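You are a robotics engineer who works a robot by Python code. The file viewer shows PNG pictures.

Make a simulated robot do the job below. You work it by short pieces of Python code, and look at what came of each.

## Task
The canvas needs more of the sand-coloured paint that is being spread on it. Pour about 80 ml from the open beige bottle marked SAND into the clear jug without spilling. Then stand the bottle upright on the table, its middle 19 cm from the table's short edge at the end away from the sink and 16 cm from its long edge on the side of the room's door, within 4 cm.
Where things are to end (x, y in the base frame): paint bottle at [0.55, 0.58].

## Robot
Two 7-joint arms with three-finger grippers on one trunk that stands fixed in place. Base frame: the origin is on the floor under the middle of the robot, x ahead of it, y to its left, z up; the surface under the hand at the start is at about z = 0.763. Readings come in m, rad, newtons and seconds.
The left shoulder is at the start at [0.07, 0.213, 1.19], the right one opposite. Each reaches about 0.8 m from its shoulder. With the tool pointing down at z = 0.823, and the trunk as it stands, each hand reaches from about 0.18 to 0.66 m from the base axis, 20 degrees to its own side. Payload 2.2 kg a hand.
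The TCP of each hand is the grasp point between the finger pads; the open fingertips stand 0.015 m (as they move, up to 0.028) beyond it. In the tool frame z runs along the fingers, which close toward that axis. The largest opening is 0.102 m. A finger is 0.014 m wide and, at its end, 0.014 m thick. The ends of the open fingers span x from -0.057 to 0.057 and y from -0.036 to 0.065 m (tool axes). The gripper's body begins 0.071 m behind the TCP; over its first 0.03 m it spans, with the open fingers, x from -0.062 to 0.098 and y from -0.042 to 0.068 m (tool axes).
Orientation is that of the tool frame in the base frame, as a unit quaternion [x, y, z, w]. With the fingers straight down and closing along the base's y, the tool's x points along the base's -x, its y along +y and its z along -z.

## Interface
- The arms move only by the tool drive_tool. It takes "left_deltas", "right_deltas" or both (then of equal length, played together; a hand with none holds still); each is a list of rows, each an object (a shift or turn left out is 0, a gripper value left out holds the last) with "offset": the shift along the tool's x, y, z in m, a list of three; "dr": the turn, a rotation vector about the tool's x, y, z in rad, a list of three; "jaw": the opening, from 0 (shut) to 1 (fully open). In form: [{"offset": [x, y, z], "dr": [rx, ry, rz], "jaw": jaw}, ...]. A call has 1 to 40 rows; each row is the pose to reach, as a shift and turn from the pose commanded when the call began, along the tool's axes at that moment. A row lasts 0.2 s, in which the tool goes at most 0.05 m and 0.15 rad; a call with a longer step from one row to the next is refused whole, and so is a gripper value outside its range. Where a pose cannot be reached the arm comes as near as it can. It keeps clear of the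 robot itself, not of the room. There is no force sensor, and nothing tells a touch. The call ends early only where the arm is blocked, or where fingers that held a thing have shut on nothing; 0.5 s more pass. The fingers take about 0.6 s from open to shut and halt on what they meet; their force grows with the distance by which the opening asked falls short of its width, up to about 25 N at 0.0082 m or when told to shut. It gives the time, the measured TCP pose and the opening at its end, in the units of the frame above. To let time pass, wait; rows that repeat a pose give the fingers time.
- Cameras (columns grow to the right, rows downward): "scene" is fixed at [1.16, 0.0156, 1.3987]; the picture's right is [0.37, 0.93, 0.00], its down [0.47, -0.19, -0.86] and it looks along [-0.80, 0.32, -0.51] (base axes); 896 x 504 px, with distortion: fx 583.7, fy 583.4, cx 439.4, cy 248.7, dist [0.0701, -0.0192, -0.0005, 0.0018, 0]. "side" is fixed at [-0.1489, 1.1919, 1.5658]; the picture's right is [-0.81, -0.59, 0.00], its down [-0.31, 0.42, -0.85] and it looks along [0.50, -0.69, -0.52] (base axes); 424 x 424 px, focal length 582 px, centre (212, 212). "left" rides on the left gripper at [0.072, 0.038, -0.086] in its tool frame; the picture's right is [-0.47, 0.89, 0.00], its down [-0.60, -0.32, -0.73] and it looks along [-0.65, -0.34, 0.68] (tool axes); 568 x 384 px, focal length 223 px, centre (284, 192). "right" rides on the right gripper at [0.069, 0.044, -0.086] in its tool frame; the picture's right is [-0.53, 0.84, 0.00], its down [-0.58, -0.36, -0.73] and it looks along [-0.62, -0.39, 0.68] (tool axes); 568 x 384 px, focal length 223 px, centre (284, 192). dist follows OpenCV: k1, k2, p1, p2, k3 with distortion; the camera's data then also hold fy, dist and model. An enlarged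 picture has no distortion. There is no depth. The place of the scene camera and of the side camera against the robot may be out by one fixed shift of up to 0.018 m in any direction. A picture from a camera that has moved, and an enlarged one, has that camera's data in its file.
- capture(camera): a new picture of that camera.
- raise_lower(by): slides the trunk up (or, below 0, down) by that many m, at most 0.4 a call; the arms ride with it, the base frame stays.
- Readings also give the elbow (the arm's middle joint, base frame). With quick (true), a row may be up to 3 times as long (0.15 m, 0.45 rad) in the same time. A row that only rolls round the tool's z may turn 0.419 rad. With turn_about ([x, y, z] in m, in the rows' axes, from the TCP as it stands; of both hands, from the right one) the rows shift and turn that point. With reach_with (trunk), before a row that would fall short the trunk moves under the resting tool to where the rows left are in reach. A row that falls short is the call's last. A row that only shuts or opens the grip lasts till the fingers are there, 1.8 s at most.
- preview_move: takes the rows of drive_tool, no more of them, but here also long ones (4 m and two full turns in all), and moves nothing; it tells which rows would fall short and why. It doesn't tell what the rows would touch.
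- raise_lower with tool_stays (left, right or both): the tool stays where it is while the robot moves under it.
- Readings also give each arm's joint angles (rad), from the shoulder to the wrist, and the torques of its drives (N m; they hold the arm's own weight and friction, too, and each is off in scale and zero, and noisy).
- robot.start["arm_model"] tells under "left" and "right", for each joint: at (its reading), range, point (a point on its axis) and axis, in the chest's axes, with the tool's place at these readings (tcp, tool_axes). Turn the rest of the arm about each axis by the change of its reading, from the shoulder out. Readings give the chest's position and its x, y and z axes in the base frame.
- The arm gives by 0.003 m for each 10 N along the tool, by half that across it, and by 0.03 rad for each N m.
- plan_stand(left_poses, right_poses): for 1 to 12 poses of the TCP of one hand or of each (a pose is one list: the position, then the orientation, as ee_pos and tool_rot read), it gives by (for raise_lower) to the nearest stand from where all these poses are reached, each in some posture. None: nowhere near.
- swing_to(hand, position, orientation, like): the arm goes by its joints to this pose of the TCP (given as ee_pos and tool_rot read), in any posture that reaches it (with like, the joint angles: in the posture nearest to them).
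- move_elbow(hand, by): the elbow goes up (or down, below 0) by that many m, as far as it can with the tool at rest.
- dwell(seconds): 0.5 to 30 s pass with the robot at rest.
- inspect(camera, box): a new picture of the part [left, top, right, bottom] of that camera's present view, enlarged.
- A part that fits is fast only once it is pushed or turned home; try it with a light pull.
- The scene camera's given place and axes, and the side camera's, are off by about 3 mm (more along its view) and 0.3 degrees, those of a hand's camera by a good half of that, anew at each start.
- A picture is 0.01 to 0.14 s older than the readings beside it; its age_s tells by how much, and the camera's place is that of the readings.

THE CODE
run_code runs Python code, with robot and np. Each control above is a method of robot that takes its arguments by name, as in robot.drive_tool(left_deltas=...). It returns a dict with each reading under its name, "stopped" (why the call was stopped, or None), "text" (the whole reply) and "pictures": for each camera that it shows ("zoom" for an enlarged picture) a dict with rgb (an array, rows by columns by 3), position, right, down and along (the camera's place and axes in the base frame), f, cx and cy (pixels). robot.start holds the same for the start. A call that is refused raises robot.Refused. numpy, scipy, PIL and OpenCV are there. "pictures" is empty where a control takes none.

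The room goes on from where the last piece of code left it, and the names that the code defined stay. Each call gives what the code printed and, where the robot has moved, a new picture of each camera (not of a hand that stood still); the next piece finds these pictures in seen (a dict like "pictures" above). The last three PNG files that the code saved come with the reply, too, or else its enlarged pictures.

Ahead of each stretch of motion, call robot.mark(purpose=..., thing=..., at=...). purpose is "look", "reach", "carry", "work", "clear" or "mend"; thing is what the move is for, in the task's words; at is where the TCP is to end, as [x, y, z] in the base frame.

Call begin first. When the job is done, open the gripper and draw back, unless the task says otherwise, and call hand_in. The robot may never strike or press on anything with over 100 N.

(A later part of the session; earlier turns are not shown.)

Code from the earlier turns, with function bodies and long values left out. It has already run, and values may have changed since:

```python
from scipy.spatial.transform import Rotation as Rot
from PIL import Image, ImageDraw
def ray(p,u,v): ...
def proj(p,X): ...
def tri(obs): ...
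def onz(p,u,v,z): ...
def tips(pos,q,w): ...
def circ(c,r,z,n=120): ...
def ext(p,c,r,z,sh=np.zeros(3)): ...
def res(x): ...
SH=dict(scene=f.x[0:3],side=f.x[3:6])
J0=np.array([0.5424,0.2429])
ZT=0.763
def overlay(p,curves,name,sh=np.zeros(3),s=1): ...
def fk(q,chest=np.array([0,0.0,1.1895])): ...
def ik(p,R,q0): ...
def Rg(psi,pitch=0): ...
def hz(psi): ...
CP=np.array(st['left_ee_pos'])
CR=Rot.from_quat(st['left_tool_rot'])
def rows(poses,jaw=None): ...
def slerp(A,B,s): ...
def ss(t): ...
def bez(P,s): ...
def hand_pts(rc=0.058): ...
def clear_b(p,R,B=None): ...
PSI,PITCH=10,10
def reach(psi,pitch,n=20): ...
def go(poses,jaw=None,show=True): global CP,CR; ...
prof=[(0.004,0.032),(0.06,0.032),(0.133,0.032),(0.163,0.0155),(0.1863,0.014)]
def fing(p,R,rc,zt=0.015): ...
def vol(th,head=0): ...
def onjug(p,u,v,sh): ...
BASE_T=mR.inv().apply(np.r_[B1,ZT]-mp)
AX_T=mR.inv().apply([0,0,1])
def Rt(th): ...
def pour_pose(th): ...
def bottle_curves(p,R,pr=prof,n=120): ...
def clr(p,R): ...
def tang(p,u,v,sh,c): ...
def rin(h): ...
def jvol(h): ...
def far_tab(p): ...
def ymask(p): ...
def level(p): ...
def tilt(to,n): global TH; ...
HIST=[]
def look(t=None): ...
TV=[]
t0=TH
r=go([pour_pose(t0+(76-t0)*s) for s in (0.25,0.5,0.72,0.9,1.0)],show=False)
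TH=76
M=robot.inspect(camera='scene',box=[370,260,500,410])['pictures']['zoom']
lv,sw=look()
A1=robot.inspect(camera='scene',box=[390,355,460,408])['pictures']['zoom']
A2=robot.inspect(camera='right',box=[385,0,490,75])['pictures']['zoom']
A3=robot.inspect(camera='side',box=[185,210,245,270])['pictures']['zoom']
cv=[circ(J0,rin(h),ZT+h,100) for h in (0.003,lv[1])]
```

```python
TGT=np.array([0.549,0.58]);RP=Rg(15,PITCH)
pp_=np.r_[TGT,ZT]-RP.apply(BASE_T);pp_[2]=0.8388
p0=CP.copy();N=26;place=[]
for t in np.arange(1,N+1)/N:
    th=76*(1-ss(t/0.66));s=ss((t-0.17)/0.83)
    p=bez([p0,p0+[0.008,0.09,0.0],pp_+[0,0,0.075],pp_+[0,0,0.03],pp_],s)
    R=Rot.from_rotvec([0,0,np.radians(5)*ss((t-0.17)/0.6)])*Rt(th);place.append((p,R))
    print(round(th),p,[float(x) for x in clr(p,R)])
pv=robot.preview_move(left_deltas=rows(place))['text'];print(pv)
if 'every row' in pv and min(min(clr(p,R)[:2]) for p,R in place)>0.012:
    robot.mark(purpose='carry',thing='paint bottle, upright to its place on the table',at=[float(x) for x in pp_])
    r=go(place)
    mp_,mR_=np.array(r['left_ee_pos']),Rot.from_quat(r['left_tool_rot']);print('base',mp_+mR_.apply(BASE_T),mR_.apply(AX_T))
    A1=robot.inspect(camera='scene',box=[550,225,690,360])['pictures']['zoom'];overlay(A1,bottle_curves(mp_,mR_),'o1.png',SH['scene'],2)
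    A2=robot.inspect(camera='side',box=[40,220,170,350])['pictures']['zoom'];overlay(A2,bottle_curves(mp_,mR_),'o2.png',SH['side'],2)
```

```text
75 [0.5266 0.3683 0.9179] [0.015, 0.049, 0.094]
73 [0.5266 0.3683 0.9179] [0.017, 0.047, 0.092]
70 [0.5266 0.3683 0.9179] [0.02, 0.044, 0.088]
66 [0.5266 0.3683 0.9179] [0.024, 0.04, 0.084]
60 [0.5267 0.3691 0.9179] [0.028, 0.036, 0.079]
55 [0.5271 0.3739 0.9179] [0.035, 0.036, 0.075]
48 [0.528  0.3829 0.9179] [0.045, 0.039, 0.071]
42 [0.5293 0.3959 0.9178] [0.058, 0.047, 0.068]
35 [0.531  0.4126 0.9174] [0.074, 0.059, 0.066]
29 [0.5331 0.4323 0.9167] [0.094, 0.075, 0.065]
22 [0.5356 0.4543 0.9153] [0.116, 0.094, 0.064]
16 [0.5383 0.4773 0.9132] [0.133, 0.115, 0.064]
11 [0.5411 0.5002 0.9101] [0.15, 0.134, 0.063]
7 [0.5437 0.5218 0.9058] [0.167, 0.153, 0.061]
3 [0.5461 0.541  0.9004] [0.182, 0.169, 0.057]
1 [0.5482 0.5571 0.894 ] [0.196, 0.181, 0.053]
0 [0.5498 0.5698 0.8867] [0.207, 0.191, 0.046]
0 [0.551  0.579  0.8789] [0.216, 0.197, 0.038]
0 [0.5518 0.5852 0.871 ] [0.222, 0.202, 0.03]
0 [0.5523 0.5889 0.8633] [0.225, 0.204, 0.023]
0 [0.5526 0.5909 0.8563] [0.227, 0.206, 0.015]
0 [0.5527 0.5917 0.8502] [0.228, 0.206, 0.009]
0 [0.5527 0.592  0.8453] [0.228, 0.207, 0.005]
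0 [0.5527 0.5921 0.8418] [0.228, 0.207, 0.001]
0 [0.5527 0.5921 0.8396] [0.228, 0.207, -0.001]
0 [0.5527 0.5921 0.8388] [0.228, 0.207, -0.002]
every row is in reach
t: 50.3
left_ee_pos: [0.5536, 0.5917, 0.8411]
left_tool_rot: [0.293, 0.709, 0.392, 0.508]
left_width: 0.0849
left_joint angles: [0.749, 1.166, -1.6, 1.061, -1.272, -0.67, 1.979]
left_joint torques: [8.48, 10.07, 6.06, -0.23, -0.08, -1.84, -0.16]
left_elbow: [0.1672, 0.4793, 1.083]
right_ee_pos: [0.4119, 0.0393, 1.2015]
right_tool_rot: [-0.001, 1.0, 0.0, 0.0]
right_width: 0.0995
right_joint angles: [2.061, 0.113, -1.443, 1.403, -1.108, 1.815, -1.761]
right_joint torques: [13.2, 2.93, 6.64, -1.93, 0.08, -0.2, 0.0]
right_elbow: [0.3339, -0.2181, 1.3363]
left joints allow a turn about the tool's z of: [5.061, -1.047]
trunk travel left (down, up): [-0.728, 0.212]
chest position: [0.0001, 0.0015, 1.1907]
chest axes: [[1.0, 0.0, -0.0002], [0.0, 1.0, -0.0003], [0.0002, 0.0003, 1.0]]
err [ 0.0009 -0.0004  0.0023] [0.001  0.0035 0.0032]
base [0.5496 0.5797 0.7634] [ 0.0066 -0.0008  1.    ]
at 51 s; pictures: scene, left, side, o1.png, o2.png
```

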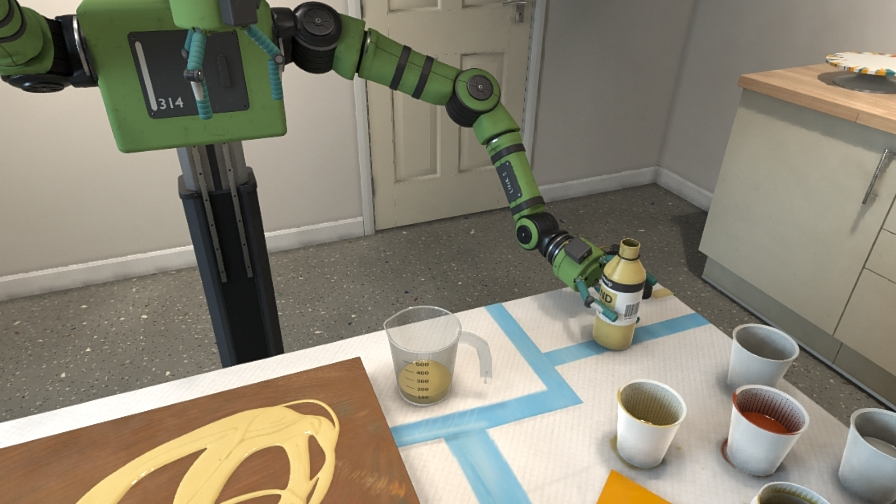

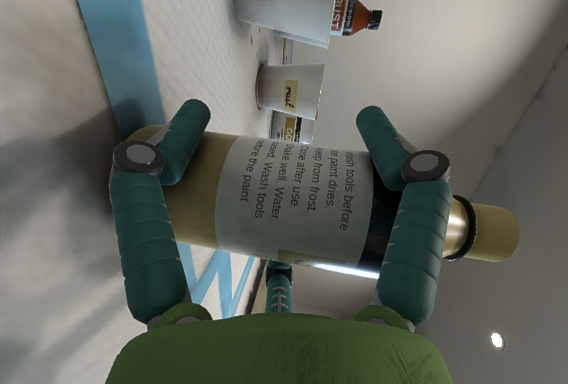

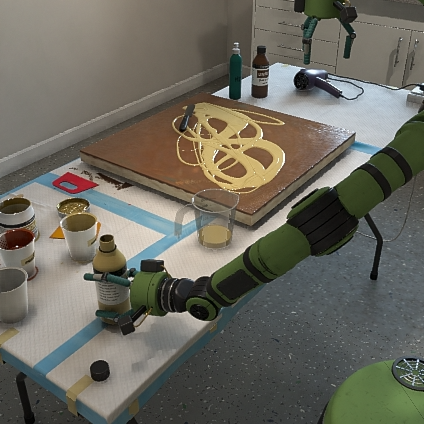

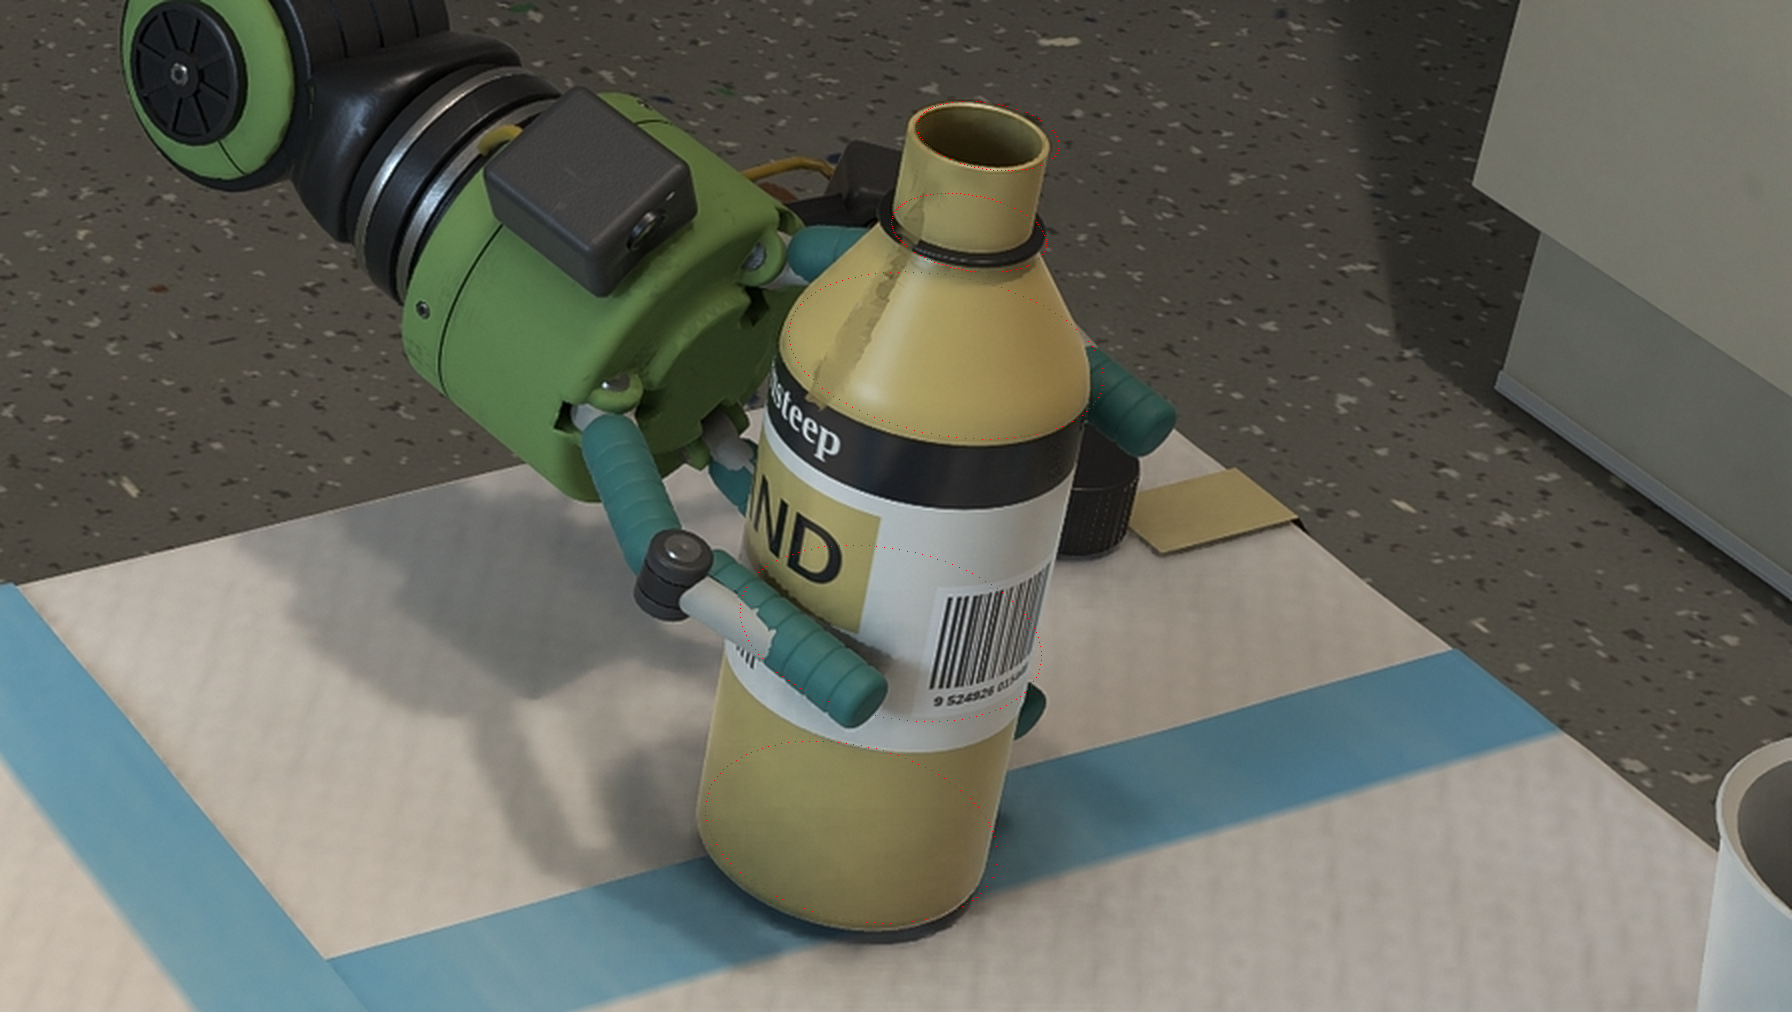

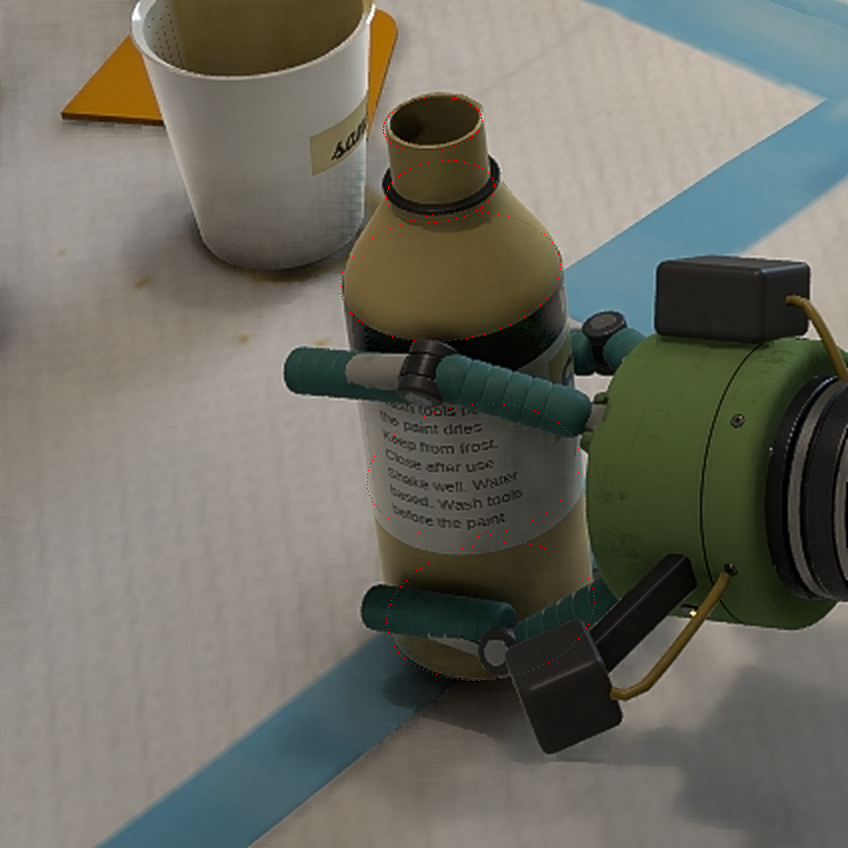

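```python
f2,d2=hz(15);p0=CP.copy();zt=RP.apply([0,0,1])
pend=p0-0.14*zt-0.003*d2+np.array([0,0,0.06])
back=[(bez([p0,p0-0.06*zt-0.004*d2,p0-0.125*zt-0.003*d2,pend],ss(t)),RP) for t in np.arange(1,10)/9]
pv=robot.preview_move(left_deltas=rows(back))['text'];print(pv,[float(clear_b(p,R,np.array([0.5496,0.5797]))[0]) for p,R in back])
if 'every row' in pv:
    robot.mark(purpose='clear',thing='paint bottle',at=[float(x) for x in pend])
    r=go([(CP,CR)]+back,1.0)
    A1=robot.inspect(camera='scene',box=[550,225,690,360])['pictures']['zoom'];overlay(A1,[circ(np.array([0.55,0.58]),r_,ZT+h,200) for h,r_ in prof],'o1.png',SH['scene'],1)
    A2=robot.inspect(camera='scene',box=[350,290,620,440])['pictures']['zoom'];Image.fromarray(A2['rgb']).save('o2.png')
    A3=robot.inspect(camera='side',box=[80,170,260,350])['pictures']['zoom'];Image.fromarray(A3['rgb']).resize((848,848),Image.LANCZOS).save('o3.png')
    look()
```

```text
every row is in reach [0.0017, 0.0027, 0.0075, 0.0238, 0.044, 0.0614, 0.0729, 0.0798, 0.0825]
t: 53.6
left_ee_pos: [0.4189, 0.5599, 0.924]
left_tool_rot: [0.293, 0.709, 0.392, 0.508]
left_width: 0.0997
left_joint angles: [0.592, 1.696, -1.592, 1.84, -1.112, -0.902, 1.731]
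left_joint torques: [3.45, 11.74, 5.39, 0.96, -0.52, -1.24, -0.09]
left_elbow: [0.0626, 0.5164, 1.196]
right_ee_pos: [0.4116, 0.0391, 1.2015]
right_tool_rot: [-0.001, 1.0, 0.0, 0.0]
right_width: 0.0995
right_joint angles: [2.061, 0.113, -1.443, 1.403, -1.108, 1.815, -1.761]
right_joint torques: [13.14, 3.65, 6.52, -1.98, -0.03, -0.21, -0.08]
right_elbow: [0.3339, -0.2181, 1.3363]
left joints allow a turn about the tool's z of: [4.712, -1.222]
trunk travel left (down, up): [-0.728, 0.212]
chest position: [-0.0001, 0.0012, 1.1907]
chest axes: [[1.0, 0.0, 0.0], [0.0, 1.0, 0.0], [0.0, 0.0, 1.0]]
err [0.0001 0.0006 0.0009] [0.001  0.0035 0.0032]
None None 76 (81869, 0.019, 76.5) stream px 0.0
at 54 s; pictures: scene, left, side, o1.png, o2.png, o3.png
```

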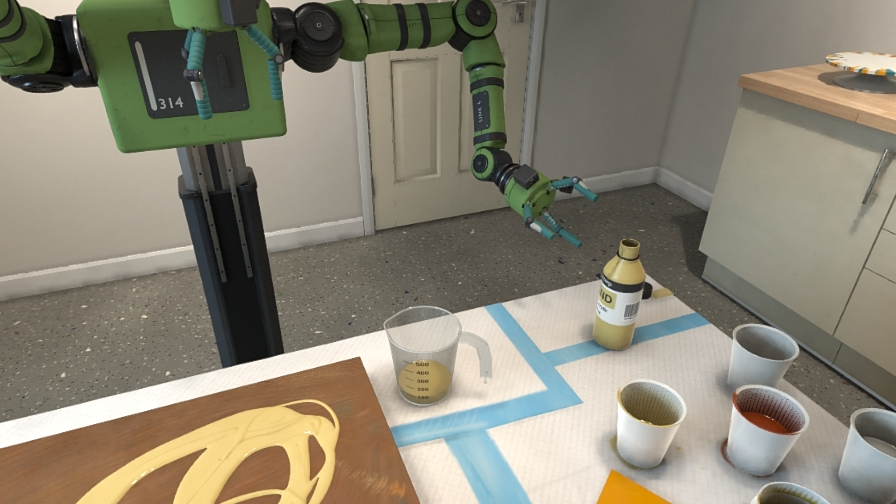

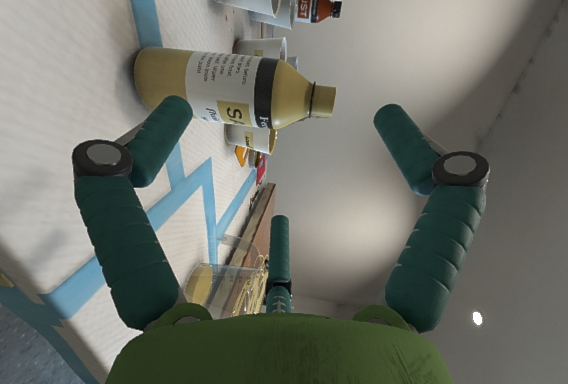

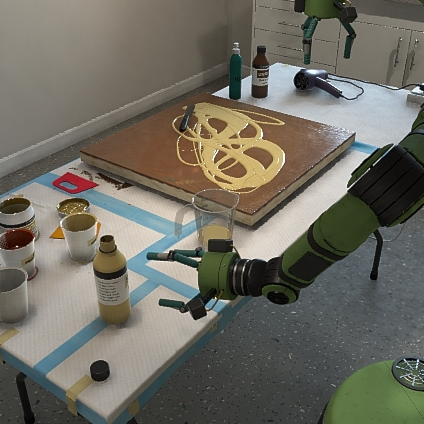

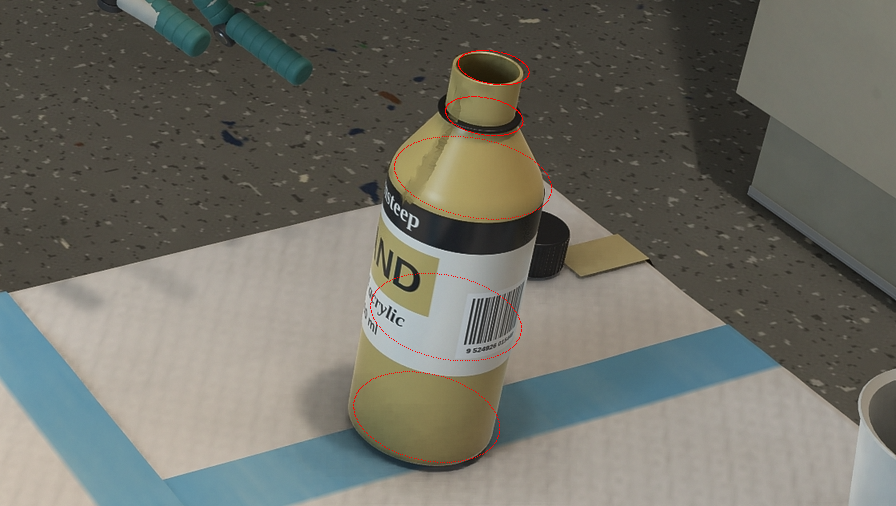

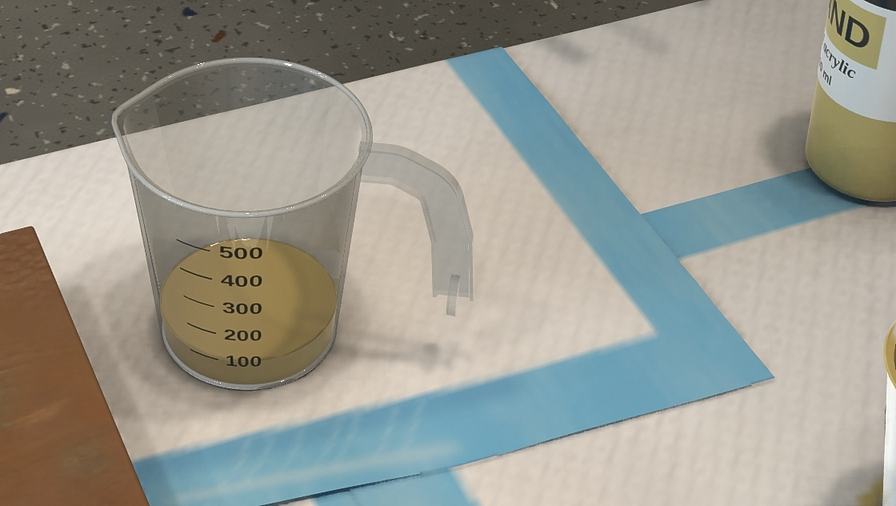

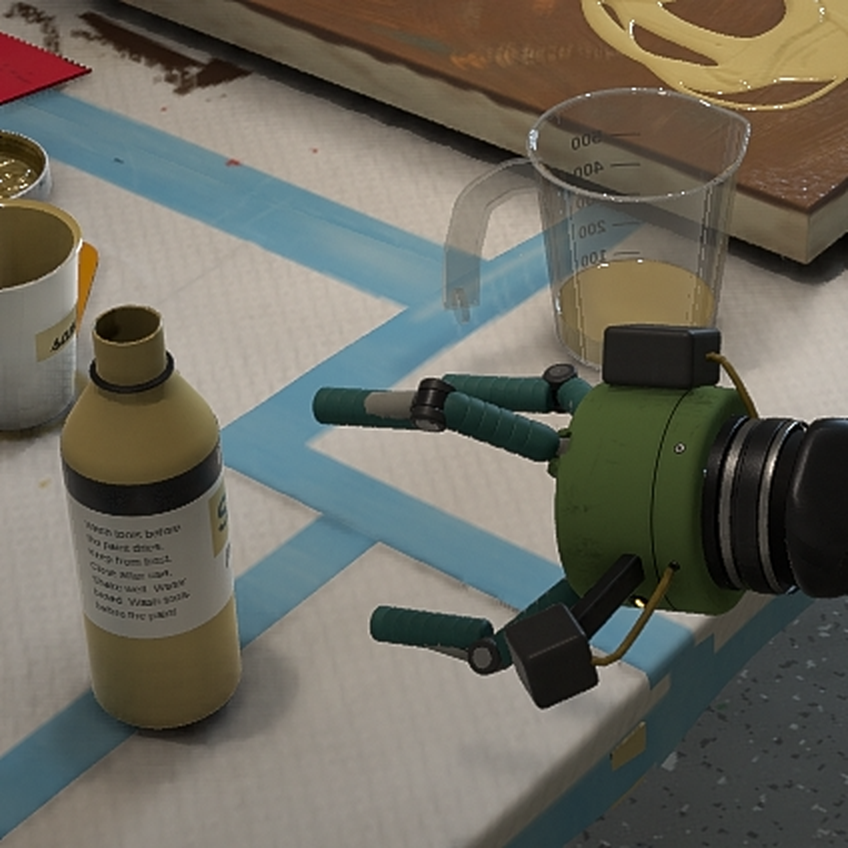

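Request:
hand_in()

```text
Handed in.
```

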